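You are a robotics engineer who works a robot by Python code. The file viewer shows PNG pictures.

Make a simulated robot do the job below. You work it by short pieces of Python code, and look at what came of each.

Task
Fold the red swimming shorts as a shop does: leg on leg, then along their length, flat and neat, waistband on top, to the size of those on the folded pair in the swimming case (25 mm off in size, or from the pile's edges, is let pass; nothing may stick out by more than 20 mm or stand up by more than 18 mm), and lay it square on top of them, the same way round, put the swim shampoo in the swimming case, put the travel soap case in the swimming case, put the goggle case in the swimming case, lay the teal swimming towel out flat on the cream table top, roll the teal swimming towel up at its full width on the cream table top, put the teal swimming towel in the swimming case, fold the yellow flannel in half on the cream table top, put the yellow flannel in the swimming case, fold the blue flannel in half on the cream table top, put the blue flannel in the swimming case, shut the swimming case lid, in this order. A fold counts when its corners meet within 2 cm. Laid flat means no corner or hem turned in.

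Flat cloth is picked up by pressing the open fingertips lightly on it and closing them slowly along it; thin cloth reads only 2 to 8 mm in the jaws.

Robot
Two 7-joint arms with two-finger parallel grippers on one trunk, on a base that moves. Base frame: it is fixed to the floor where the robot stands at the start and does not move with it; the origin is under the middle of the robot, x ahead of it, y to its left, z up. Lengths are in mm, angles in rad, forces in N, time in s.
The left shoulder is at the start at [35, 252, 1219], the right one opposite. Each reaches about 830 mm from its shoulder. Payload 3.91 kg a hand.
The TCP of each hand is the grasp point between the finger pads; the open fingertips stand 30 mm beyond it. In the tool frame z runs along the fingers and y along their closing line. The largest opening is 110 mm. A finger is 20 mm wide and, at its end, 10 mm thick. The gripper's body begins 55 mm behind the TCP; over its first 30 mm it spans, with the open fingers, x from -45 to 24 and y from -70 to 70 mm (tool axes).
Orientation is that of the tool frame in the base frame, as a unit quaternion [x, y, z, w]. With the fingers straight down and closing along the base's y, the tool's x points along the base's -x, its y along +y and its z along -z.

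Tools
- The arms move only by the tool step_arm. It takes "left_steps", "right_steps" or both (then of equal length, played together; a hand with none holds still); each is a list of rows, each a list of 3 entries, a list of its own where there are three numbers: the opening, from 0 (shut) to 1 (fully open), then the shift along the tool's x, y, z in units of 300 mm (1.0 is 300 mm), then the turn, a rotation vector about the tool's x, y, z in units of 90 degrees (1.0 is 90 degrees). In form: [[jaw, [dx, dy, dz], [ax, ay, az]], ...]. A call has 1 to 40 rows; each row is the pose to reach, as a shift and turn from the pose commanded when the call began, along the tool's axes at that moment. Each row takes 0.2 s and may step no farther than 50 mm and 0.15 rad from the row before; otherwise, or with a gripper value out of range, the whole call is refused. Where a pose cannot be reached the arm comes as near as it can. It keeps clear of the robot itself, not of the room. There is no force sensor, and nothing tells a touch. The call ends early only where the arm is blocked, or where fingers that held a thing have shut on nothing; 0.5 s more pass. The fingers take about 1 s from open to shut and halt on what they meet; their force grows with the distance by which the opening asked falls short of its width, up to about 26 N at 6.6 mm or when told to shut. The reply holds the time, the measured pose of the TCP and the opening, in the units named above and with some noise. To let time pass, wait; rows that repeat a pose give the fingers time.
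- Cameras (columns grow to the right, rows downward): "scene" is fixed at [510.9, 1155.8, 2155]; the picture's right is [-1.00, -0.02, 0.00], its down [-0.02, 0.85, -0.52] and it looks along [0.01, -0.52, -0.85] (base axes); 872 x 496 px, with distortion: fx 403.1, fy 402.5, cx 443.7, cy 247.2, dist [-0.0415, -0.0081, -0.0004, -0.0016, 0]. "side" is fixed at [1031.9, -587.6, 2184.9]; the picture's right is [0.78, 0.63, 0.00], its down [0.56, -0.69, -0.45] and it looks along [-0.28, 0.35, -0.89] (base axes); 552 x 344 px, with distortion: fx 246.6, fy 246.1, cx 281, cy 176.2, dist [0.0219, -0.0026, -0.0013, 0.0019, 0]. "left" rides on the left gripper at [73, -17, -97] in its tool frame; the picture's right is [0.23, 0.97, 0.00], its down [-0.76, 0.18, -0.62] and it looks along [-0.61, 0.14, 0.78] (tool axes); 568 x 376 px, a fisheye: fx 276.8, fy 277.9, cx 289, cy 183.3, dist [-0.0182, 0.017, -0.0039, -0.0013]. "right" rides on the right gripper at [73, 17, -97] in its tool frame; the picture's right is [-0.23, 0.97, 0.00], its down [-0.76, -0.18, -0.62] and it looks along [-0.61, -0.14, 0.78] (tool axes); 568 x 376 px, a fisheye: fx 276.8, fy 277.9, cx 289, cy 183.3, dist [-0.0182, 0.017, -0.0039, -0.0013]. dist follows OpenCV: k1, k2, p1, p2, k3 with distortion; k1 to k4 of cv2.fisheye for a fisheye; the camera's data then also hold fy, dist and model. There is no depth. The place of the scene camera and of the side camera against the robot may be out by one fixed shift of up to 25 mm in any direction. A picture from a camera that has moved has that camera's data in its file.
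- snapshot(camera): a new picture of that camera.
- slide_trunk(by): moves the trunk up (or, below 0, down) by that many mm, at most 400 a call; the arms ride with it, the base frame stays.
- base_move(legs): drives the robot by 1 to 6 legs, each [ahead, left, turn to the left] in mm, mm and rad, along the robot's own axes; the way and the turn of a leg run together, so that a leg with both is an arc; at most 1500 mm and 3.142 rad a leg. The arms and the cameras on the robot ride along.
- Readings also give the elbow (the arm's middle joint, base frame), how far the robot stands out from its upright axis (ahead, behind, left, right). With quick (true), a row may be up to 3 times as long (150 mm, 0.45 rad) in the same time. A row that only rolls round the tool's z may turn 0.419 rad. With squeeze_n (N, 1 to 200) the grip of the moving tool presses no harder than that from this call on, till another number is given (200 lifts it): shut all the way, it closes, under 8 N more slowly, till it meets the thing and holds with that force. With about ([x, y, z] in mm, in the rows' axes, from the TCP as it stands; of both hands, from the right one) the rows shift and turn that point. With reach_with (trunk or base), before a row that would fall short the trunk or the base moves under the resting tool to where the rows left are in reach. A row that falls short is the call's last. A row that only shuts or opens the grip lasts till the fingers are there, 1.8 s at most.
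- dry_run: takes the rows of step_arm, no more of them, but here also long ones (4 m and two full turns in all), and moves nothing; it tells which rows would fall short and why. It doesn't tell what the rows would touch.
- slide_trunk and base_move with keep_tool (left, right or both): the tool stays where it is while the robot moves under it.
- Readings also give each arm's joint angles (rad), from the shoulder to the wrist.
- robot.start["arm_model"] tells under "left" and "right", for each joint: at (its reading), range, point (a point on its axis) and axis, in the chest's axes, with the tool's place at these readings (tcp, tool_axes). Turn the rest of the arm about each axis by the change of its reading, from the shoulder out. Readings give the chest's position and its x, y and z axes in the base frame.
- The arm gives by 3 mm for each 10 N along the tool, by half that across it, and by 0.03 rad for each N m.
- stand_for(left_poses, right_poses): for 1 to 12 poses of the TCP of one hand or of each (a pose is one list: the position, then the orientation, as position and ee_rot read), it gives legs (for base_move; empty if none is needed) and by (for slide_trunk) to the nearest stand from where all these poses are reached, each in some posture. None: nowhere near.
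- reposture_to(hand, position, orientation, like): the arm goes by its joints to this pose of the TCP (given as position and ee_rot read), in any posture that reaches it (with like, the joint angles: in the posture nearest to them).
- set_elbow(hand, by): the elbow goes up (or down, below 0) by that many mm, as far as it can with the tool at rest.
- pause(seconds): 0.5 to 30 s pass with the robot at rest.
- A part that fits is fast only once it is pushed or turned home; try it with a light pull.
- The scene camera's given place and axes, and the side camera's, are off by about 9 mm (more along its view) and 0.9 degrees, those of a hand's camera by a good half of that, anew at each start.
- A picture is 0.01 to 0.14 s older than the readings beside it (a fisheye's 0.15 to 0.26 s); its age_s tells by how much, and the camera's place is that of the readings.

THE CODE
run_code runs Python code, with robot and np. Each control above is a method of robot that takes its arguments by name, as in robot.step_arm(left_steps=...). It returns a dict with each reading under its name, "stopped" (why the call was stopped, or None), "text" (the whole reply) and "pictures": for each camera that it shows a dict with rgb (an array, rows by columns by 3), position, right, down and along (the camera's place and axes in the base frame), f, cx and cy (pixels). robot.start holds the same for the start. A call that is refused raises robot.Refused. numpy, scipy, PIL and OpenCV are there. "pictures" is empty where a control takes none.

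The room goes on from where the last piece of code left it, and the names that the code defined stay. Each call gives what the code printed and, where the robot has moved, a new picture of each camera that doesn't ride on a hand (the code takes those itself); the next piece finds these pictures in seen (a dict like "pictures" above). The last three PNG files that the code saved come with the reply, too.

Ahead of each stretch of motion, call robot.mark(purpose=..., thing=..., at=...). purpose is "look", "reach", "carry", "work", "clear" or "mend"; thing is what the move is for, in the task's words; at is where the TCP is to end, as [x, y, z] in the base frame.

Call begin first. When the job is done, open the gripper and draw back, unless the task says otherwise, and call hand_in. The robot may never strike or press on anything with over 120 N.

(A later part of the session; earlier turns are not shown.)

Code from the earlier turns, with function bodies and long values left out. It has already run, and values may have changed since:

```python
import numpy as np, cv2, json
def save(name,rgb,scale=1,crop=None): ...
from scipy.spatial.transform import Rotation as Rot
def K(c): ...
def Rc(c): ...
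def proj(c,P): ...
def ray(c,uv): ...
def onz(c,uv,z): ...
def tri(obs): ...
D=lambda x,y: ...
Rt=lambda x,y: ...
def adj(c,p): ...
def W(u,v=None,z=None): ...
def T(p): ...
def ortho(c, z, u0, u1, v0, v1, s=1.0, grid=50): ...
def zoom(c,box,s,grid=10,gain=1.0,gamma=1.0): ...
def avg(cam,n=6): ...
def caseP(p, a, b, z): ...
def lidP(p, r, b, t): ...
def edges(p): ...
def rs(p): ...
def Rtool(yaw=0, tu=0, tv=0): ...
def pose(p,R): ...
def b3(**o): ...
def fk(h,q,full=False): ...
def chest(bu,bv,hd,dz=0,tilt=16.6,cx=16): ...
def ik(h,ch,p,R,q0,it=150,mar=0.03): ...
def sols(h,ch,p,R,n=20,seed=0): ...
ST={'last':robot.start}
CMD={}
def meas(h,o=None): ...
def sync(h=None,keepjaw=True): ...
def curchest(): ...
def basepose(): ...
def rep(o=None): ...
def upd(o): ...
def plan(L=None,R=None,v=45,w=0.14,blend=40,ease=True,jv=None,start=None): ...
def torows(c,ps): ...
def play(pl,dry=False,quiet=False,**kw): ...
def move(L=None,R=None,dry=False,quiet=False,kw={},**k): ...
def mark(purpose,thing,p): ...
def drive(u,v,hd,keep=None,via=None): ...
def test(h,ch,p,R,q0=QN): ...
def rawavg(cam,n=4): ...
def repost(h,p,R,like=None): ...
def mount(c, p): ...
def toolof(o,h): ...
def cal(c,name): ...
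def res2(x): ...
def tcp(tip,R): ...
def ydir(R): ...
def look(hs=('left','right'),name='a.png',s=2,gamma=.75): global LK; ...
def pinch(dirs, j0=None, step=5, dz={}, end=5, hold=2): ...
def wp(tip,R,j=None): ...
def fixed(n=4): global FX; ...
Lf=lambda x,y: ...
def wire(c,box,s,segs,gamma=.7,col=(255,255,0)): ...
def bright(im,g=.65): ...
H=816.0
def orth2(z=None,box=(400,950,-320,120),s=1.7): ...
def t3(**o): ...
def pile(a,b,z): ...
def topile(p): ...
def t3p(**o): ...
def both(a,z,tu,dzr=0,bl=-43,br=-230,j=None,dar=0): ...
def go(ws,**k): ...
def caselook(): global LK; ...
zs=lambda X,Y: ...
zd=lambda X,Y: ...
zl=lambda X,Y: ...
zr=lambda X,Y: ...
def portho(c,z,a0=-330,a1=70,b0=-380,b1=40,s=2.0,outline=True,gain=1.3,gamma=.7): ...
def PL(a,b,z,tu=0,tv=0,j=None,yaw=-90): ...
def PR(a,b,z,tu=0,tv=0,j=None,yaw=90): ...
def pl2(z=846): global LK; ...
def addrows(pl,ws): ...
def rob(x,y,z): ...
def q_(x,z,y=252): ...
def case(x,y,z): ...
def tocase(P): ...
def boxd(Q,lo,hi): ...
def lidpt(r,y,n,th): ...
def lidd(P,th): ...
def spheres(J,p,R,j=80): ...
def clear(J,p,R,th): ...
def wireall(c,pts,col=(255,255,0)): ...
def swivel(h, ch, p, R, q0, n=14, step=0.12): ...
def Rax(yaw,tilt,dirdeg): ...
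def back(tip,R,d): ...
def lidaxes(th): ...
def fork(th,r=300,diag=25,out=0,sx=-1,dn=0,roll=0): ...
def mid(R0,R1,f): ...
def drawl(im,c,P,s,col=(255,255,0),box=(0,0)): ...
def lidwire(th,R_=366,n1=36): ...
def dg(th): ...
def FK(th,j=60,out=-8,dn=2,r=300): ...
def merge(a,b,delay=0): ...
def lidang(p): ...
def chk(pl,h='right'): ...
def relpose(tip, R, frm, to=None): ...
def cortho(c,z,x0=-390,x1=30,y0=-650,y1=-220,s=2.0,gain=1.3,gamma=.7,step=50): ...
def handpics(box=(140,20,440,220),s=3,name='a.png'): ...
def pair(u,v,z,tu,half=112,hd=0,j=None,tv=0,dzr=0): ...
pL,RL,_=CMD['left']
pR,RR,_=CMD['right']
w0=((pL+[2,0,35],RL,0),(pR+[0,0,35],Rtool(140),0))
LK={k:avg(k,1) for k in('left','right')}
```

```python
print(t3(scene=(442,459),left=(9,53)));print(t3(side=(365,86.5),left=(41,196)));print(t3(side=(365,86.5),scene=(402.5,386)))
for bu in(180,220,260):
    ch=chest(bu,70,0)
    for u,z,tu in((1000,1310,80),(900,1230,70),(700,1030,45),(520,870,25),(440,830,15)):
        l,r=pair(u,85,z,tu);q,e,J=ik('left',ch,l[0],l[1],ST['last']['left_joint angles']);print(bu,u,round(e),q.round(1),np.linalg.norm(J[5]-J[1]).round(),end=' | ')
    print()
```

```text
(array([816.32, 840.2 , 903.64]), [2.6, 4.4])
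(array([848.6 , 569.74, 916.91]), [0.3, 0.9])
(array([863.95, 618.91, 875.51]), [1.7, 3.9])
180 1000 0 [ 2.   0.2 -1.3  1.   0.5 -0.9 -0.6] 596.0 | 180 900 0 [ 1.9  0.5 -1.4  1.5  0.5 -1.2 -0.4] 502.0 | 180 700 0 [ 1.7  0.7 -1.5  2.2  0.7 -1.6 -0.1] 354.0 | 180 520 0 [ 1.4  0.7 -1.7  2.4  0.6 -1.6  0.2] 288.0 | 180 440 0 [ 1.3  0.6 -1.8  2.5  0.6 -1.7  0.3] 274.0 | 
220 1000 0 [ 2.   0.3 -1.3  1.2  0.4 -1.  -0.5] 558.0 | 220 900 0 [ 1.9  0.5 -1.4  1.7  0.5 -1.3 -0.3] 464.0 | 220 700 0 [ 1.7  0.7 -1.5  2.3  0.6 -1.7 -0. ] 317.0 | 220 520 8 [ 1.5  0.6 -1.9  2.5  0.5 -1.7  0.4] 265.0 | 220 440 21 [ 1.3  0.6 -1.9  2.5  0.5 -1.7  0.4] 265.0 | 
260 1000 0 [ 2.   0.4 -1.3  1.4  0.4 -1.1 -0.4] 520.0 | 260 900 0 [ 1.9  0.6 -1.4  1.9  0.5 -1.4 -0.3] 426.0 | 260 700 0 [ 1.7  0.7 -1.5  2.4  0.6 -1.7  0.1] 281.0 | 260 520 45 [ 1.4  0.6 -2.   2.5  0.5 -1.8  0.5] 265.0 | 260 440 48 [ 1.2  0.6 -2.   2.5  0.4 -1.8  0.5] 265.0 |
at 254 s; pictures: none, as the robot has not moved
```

```python
S4=(200,205,0);VC=218
mark('carry','teal swimming towel',[480,VC,858])
drive(*S4)
go([pair(1022,VC,1315,80,112)],v=26)
LK={k:avg(k,1) for k in('left','right')};fixed(1);CC=dict(FX,**LK)
save('a.png',np.vstack([zoom(LK[h],(0,0,568,280),2,grid=50,gamma=.75) for h in('left','right')]))
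save('b.png',np.hstack([zoom(FX['scene'],(240,110,440,350),4,grid=20),zoom(FX['side'],(320,40,440,160),8,grid=10)]))
```

```text
t 258.2 stopped: None base [203.9 205.8   0.2] chest z 1223.8
  left [ 727.3  317.7 1368.7] err [0. 0. 0.] rot 0.0 jaw 3.6 q [ 2.15  0.53 -1.21  1.99  0.76 -1.68 -0.32] elb [ 522.  603. 1314.]
  right [ 727.3   94.4 1368.9] err [0. 0. 0.] rot 0.0 jaw 4.2 q [ 2.37  0.58 -1.46  2.    0.88 -1.55 -0.18] elb [ 497. -204. 1363.]
DRY 12 rows: every row is in reach
t 261.3 stopped: None base [203.8 205.6   0.2] chest z 1224.8
  left [ 992.1  328.9 1320. ] err [-0.3 -1.1 -0.2] rot 0.0 jaw 3.5 q [ 1.98  0.22 -1.32  0.94  0.46 -0.85 -0.57] elb [ 564.  501. 1266.]
  right [ 991.5  105.  1319.8] err [-1.  -1.  -0.4] rot 0.3 jaw 4.2 q [ 2.1   0.19 -1.58  0.92  0.58 -0.82 -0.41] elb [ 563.  -78. 1297.]
at 262 s; pictures: scene, side, a.png, b.png
```

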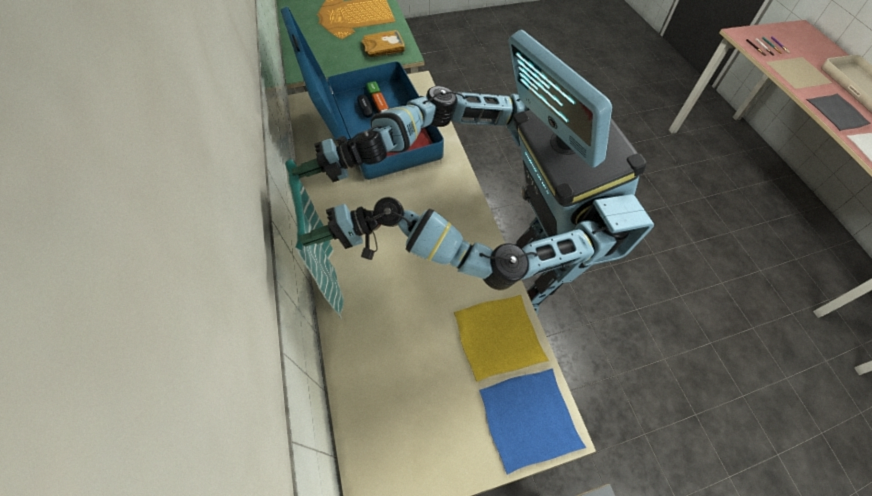

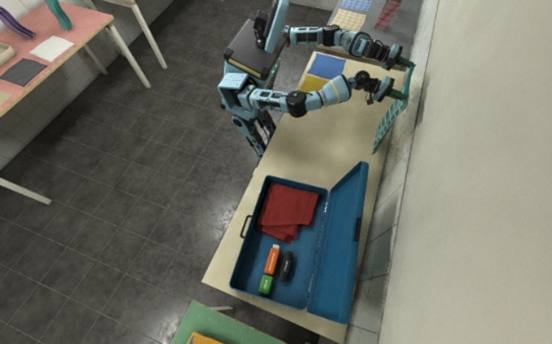

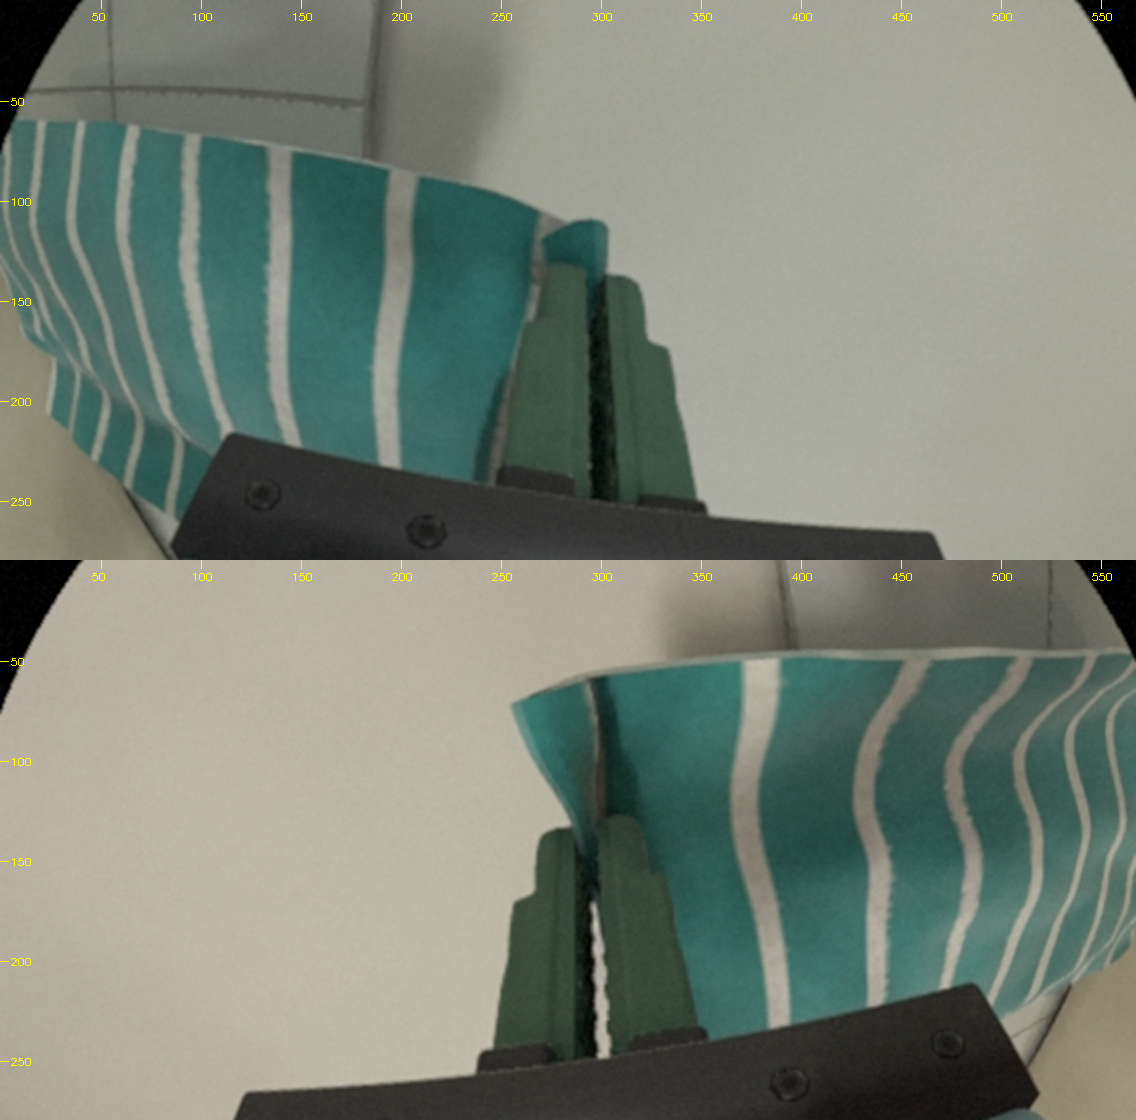

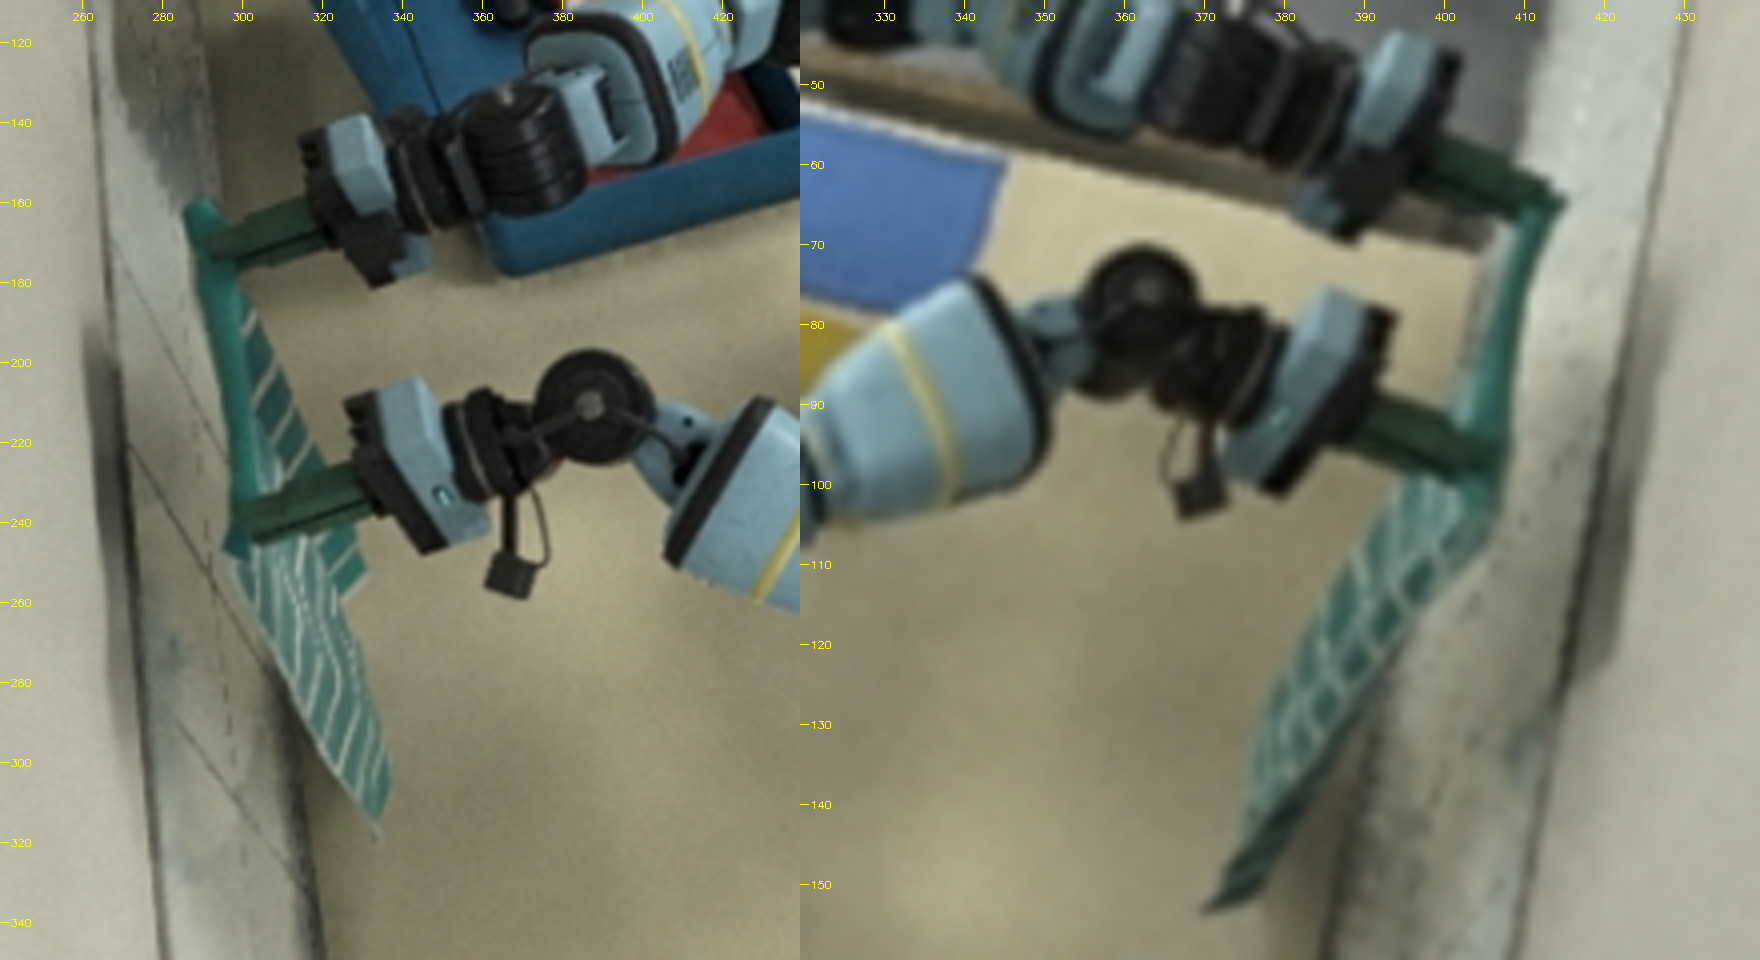

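```python
print(t3(side=(370,153),scene=(331,252)),t3(side=(370,153),left=(24,205)))
print(T(onz(FX['scene'],(334.5,319),840)),T(onz(FX['scene'],(334.5,319),860)))
fixed(1)
save('b.png',np.hstack([zoom(FX['scene'],(290,230,370,340),8,grid=10),zoom(FX['side'],(355,110,410,165),16,grid=10)]))
```

```text
(array([1009.77,   77.96,  866.19]), [1.1, 1.9]) (array([1023.  ,   73.91,  879.93]), [3.8, 11.4])
[[1046.94  328.98  840.  ]] [[1043.84  338.06  860.  ]]
at 266 s; pictures: b.png
```

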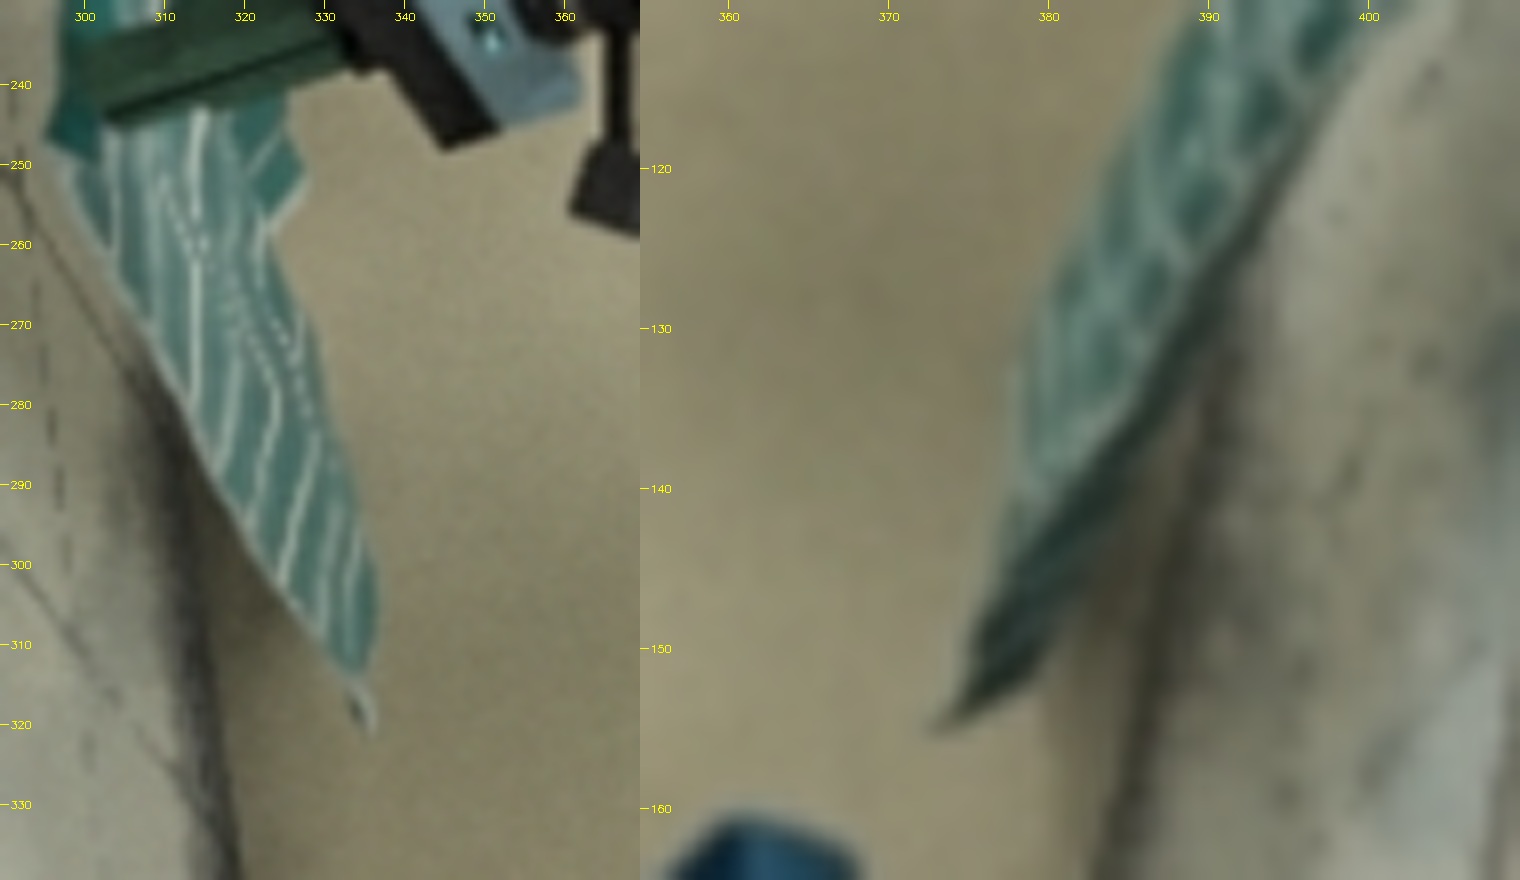

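```python
go([pair(1019,VC,1284,79),pair(930,VC,1232,70),pair(710,VC,1022,42),pair(545,VC,866,20),pair(490,VC,828,12)],v=[20,30,40,40,22],blend=25)
fixed(4);look()
save('b.png',bright(np.hstack([ortho(FX['scene'],H+3,400,1080,0,420,1.6),ortho(FX['side'],H+3,400,1080,0,420,1.6)])))
```

```text
DRY 22 rows: every row is in reach
t 271.9 stopped: None base [203.8 205.7   0.2] chest z 1223.8
  left [483.6 329.3 859. ] err [-0.1 -0.7  1.7] rot 0.4 jaw 3.5 q [ 1.25  0.65 -1.66  2.37  0.69 -1.64  0.14] elb [ 465.  636. 1053.]
  right [483.1 105.5 857.2] err [-0.7 -0.5 -0.1] rot 0.5 jaw 4.1 q [ 1.49  0.53 -1.9   2.33  0.77 -1.51  0.35] elb [ 518. -190. 1099.]
at 272 s; pictures: scene, side, a.png, b.png
```

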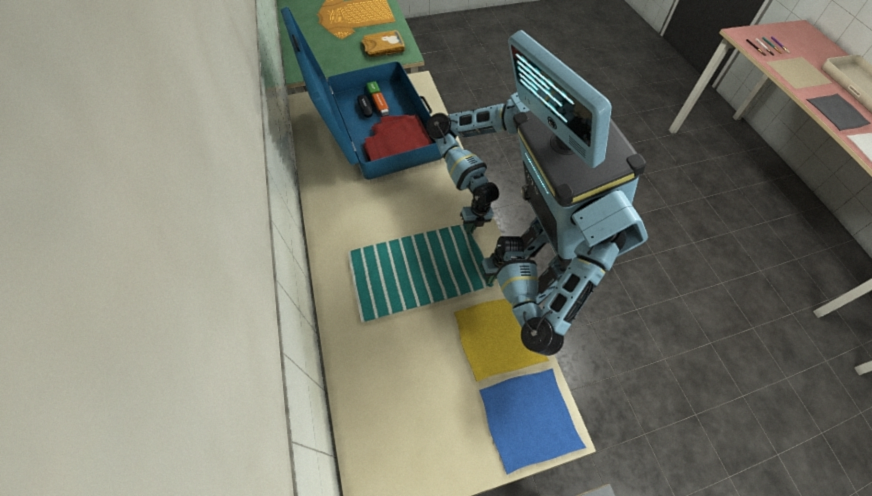

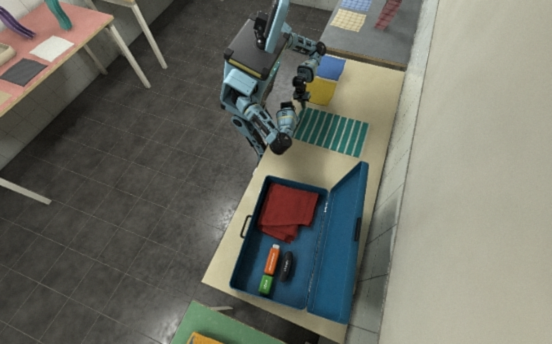

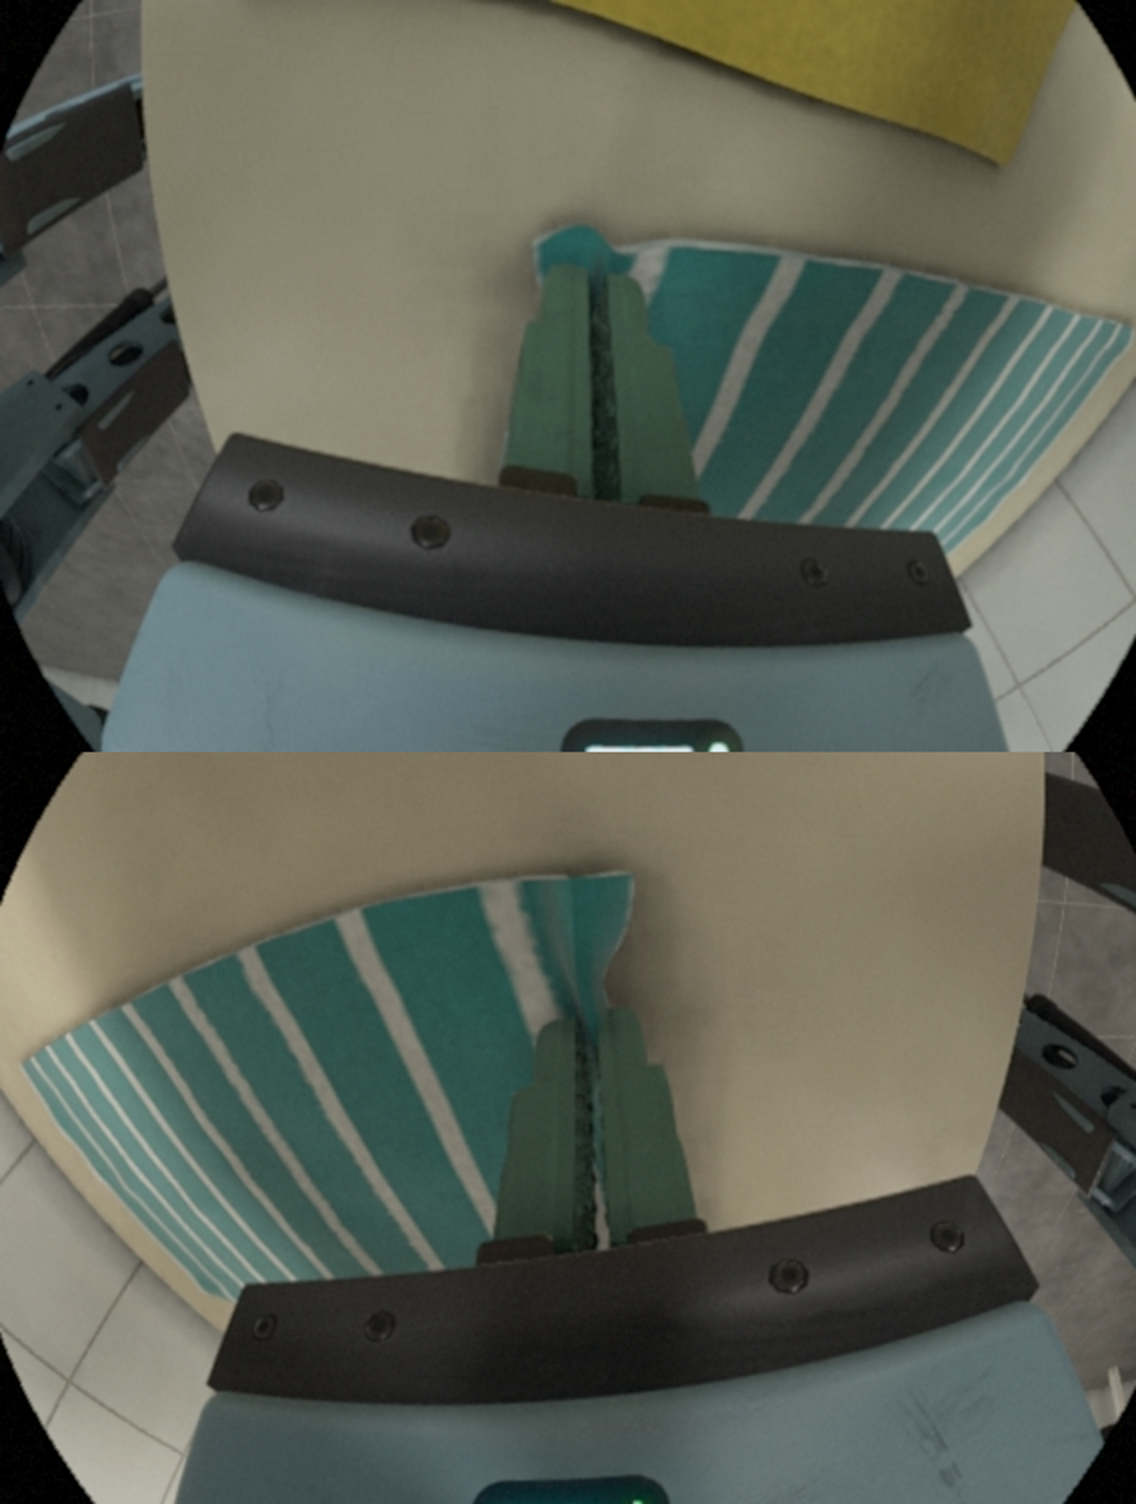

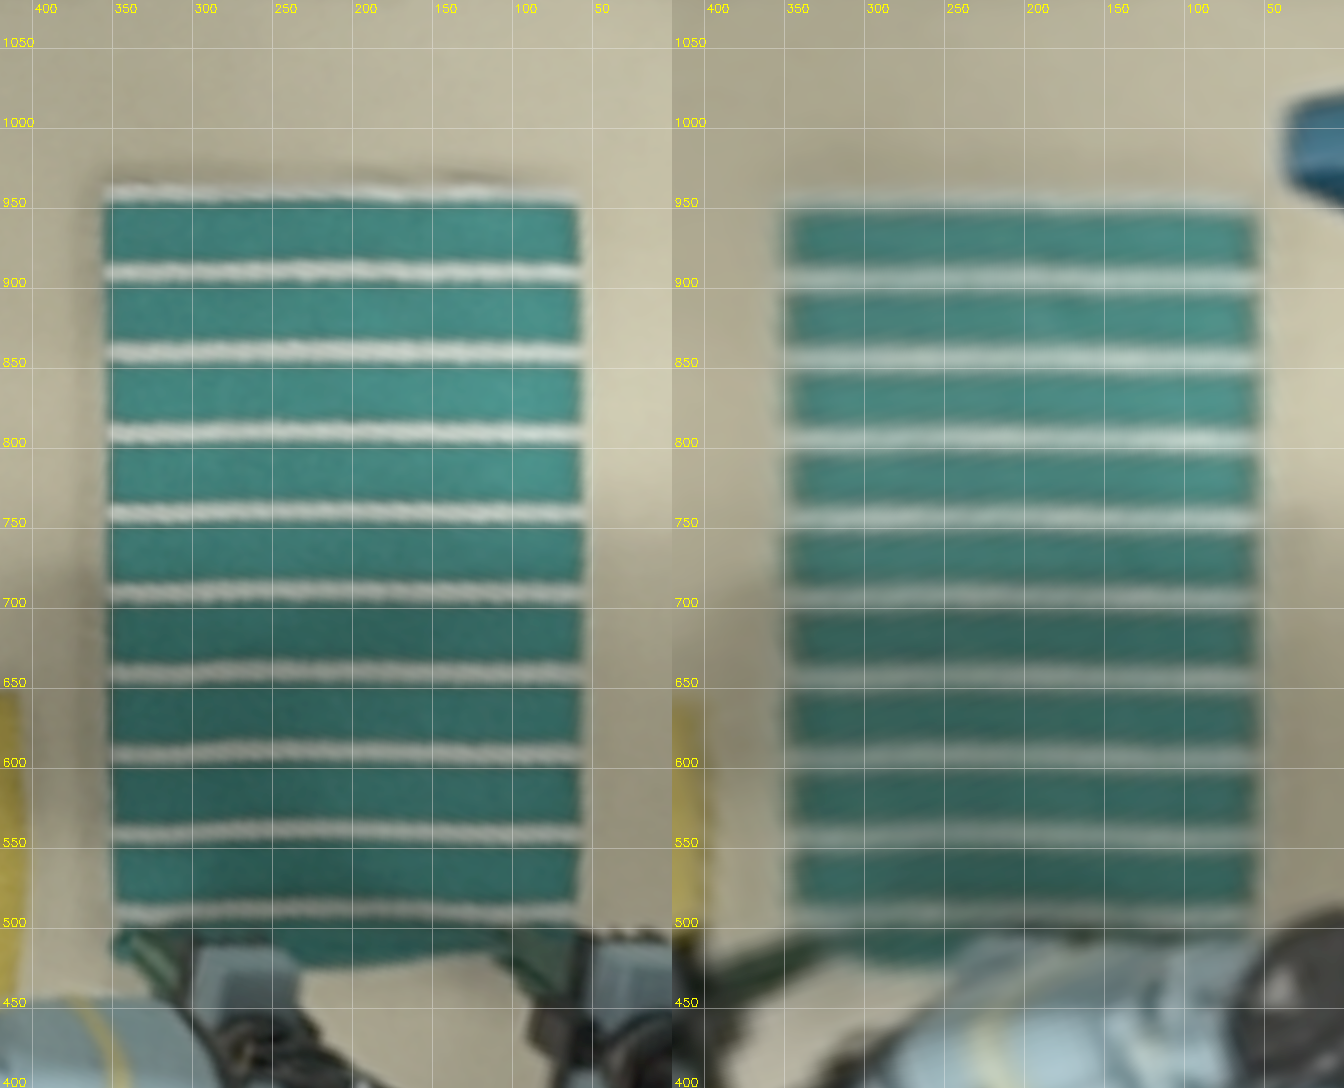

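```python
mark('clear','teal swimming towel',[480,VC,915])
go([pair(484,VC,831,9,j=16),pair(476,VC,831,5,j=32),pair(456,VC,828,2,j=32),pair(462,VC,880,0,116,j=32)],v=[8,10,14,30],blend=4)
fixed(4);look()
save('b.png',bright(np.hstack([ortho(LK['left'],H+3,400,700,160,420,3,25),ortho(LK['right'],H+3,400,700,0,260,3,25)])))
```

```text
DRY 6 rows: every row is in reach
t 273.7 stopped: None base [203.8 205.6   0.2] chest z 1223.8
  left [461.7 334.3 910.5] err [-0.3  0.3  0.5] rot 0.1 jaw 31.5 q [ 1.33  0.67 -1.52  2.43  1.08 -1.7   0.14] elb [ 478.  642. 1078.]
  right [461.3 101.1 910.1] err [-0.7 -0.9  0.1] rot 0.4 jaw 32.1 q [ 1.56  0.57 -1.75  2.4   1.14 -1.52  0.29] elb [ 522. -201. 1126.]
at 274 s; pictures: scene, side, a.png, b.png
```

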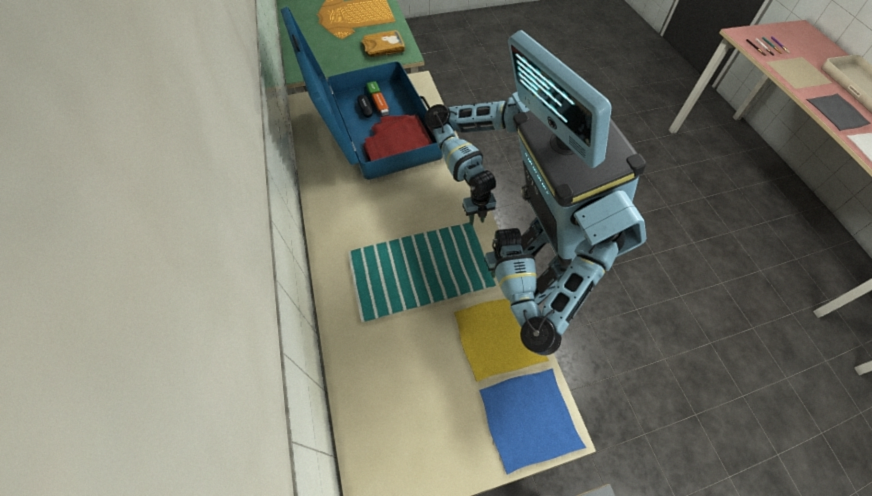

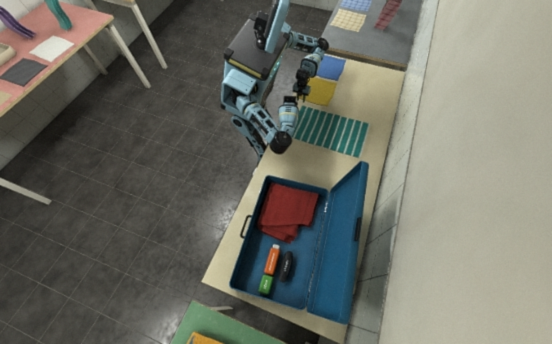

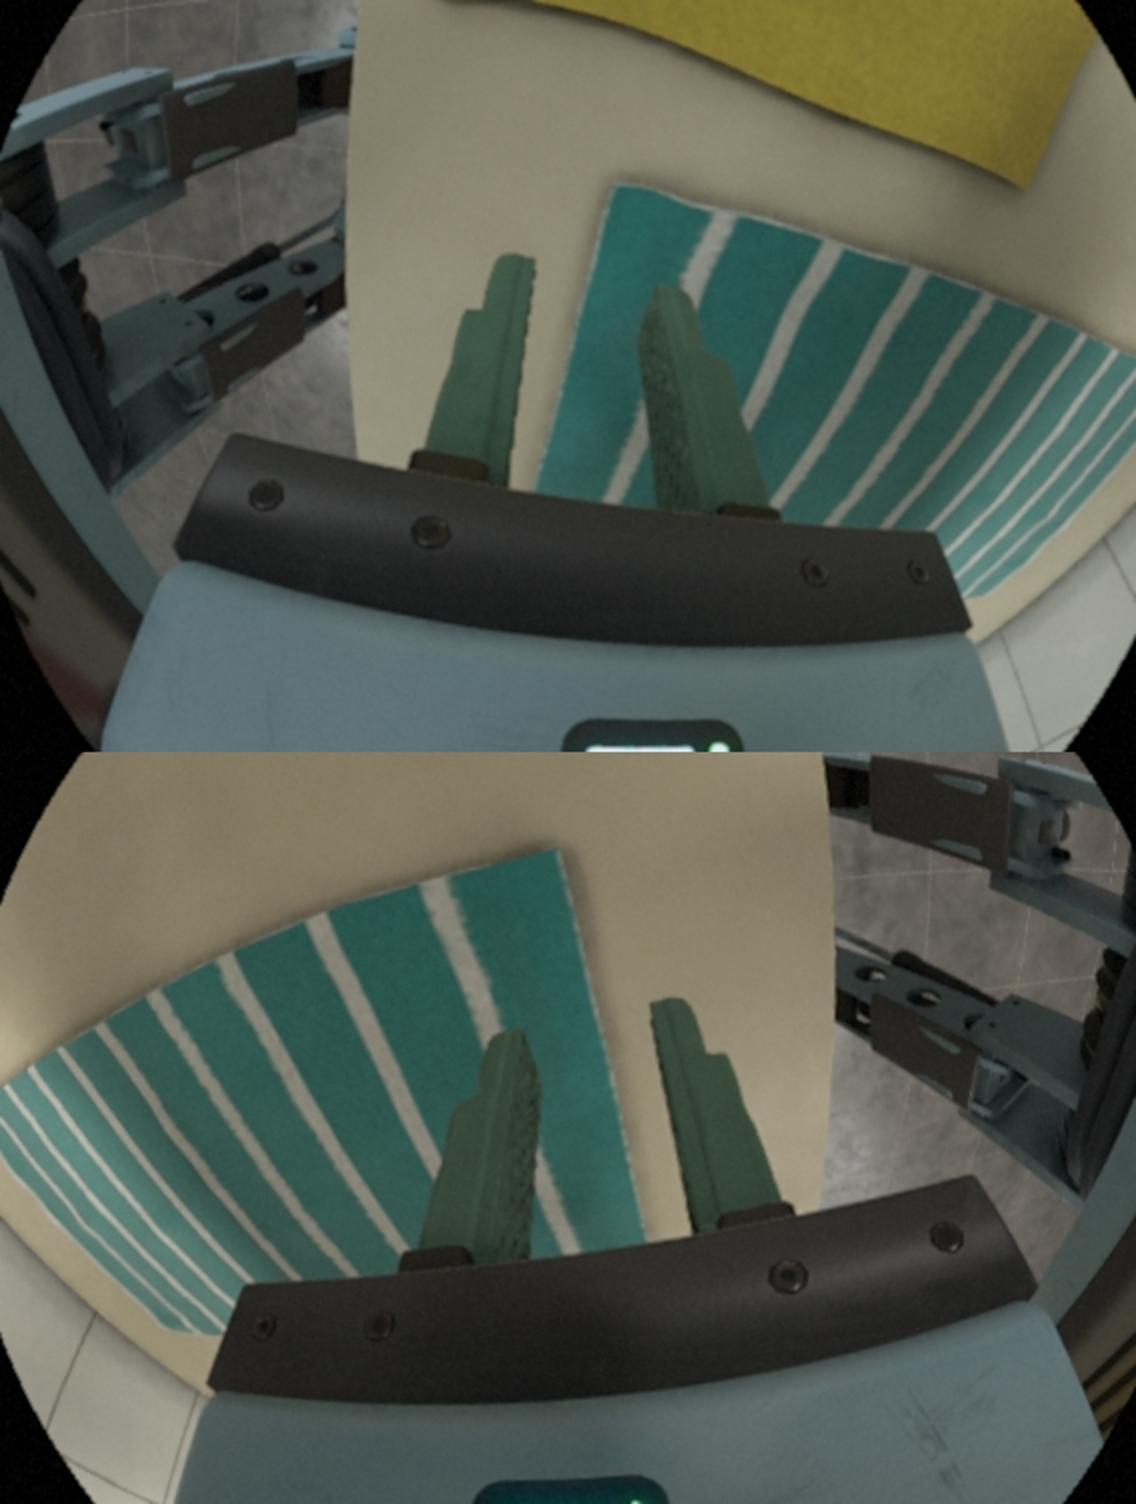

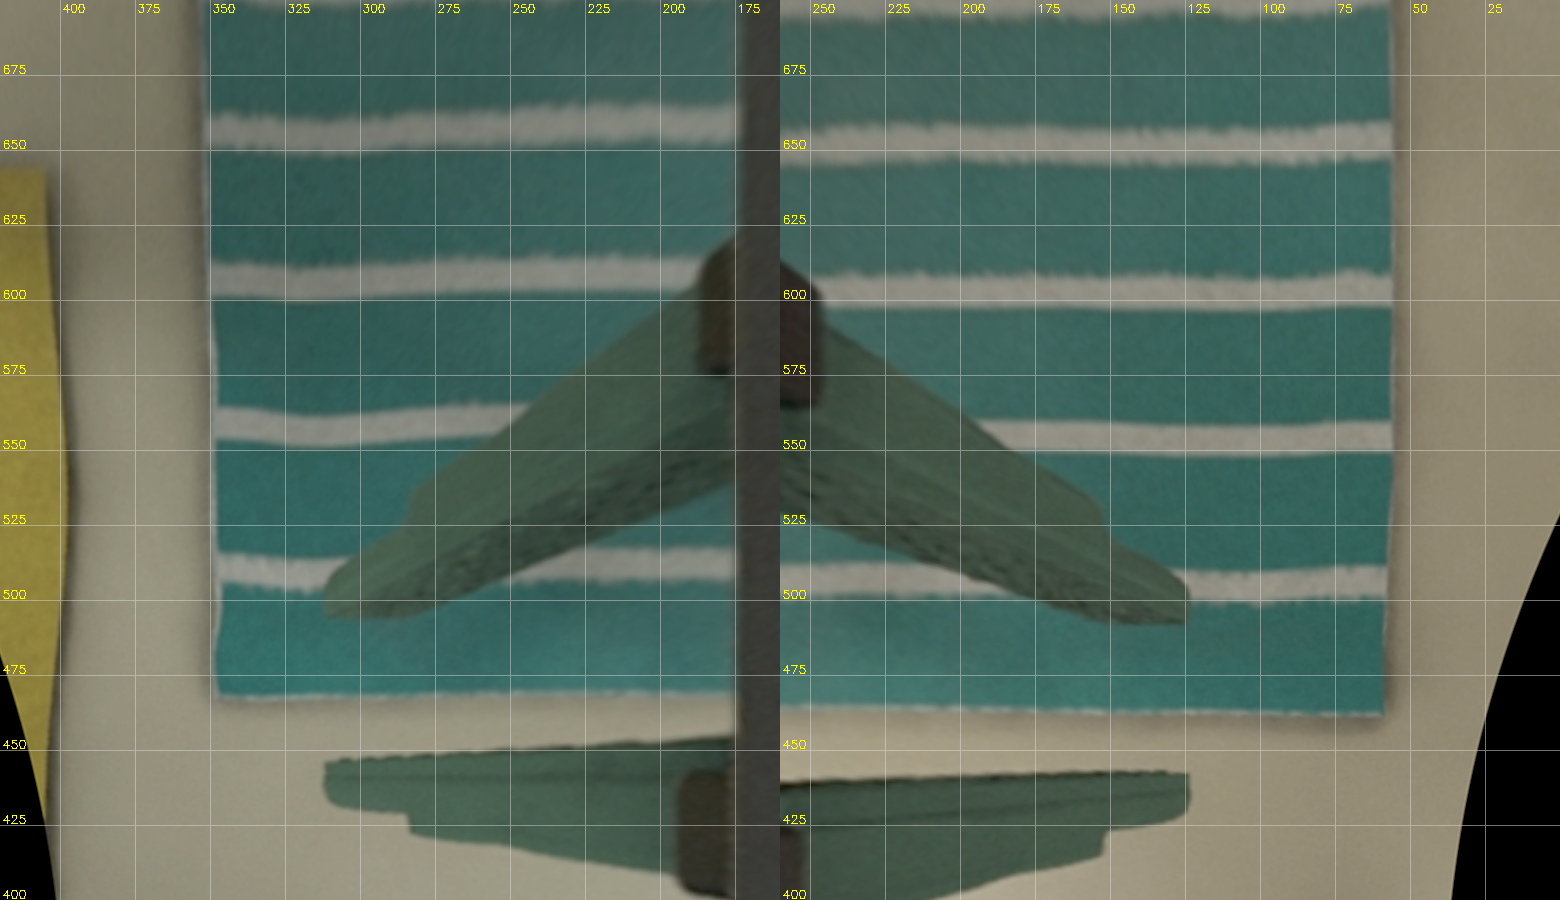

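```python
upd(robot.pause(seconds=1.5))
VT=204
mark('work','teal swimming towel',[480,VT,846])
def two(uL,uR,z,tu=0,tv=0,half=103,j=None,dzr=0,yaw=90):
    return wp([uL,VT+half,z],Rtool(-yaw,tu,-tv),j),wp([uR,VT-half,z+dzr],Rtool(yaw,tu,tv),j)
go([two(483,478,838,j=30),two(483,478,817,j=30)],v=[30,12],blend=6)
LK={k:avg(k,2) for k in('left','right')};handpics()
```

```text
DRY 5 rows: every row is in reach
t 276.7 stopped: None base [203.8 205.7   0.2] chest z 1224.1
  left [482.8 306.1 851.7] err [-0.2 -0.9  4.7] rot 0.3 jaw 28.8 q [ 1.26  0.58 -1.59  2.22  0.95 -1.6   0.06] elb [ 478.  614. 1050.]
  right [478.  101.2 849.9] err [-0.   0.2  2.9] rot 0.7 jaw 29.4 q [ 1.48  0.56 -1.85  2.25  1.   -1.42  0.2 ] elb [ 513. -200. 1101.]
at 277 s; pictures: scene, side, a.png
```

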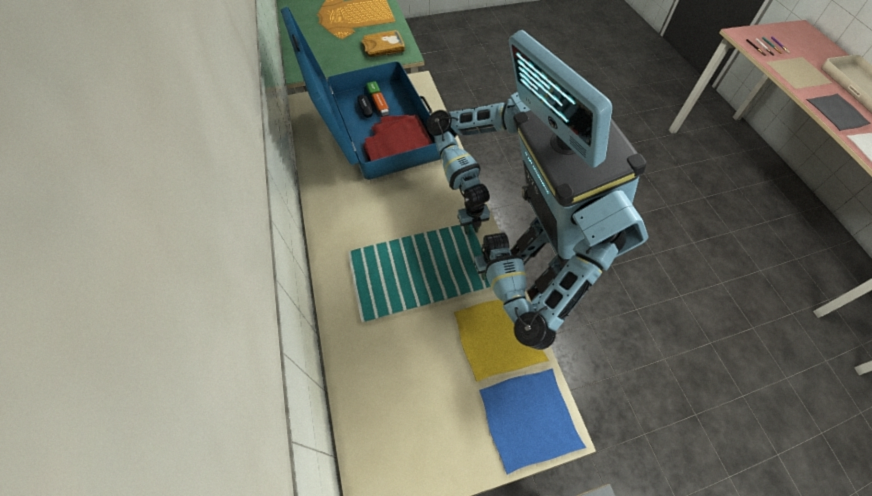

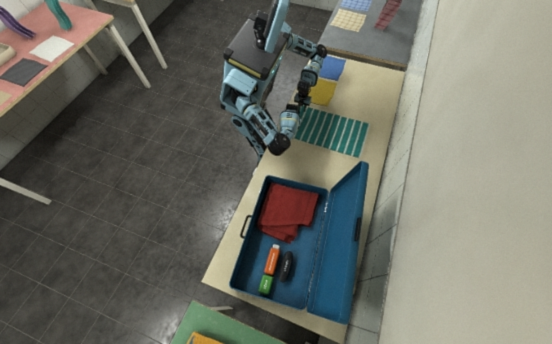

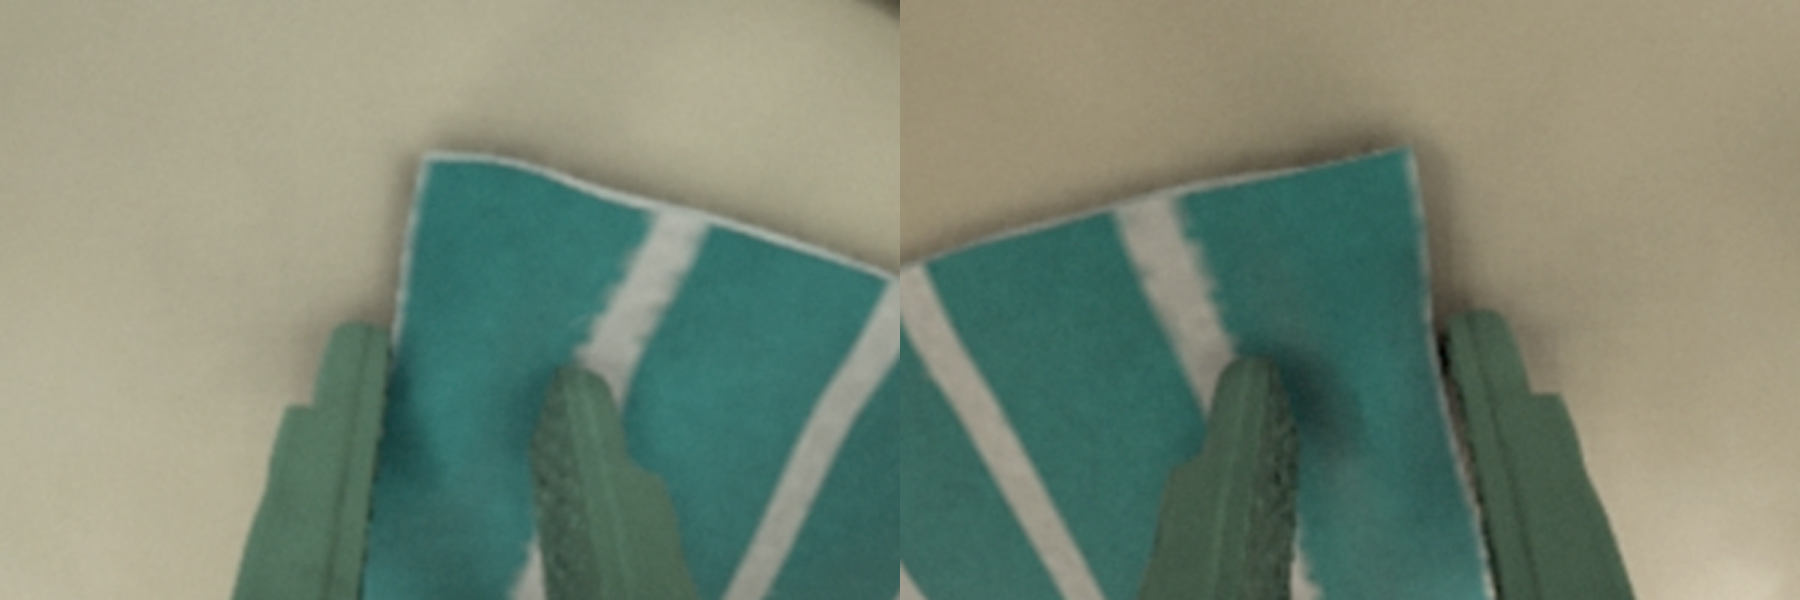

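```python
pinch({'left':-1,'right':1},step=5,dz={'left':1.5,'right':0})
LK={k:avg(k,2) for k in('left','right')};handpics(name='b.png')
print(ST['last']['left_opening'],ST['last']['right_opening'])
if min(ST['last']['left_opening'],ST['last']['right_opening'])>2:
    go([two(474,469,842,0,2,j=0),two(500,495,862,-12,8,j=0),two(528,523,850,-22,14,j=0),two(536,531,834,-25,16,j=0)],v=[18,22,22,14],blend=12)
    LK={k:avg(k,3) for k in('left','right')};handpics((90,0,480,240),2.4)
    fixed(4);save('c.png',np.hstack([zoom(FX['scene'],(430,200,530,310),7,grid=20,gamma=.8),zoom(FX['side'],(270,95,340,160),12,grid=20,gamma=.8)[:770]]))
```

```text
t 278.5 stopped: None base [203.8 205.6   0.2] chest z 1223.9
  left [471.8 306.4 851.7] err [ 1.3 -0.6  3.2] rot 0.5 jaw 4.8 q [ 1.24  0.58 -1.6   2.26  0.93 -1.61  0.1 ] elb [ 476.  615. 1046.]
  right [466.  101.2 850.3] err [0.5 0.2 3.3] rot 0.4 jaw 4.4 q [ 1.47  0.56 -1.85  2.28  0.99 -1.44  0.24] elb [ 513. -198. 1097.]
4.8 4.4
DRY 8 rows: every row is in reach
t 280.5 stopped: None base [203.8 205.6   0.2] chest z 1223.5
  left [548.4 314.2 860.6] err [-0.2 -0.8  0.5] rot 0.3 jaw 4.6 q [ 1.26  0.63 -1.38  1.81  1.57 -1.45 -0.48] elb [ 474.  631. 1060.]
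  right [543.1  93.2 860.7] err [-0.5  0.3  0.6] rot 0.5 jaw 4.2 q [ 1.45  0.67 -1.63  1.84  1.69 -1.27 -0.48] elb [ 496. -230. 1103.]
at 280 s; pictures: scene, side, b.png, a.png, c.png
```

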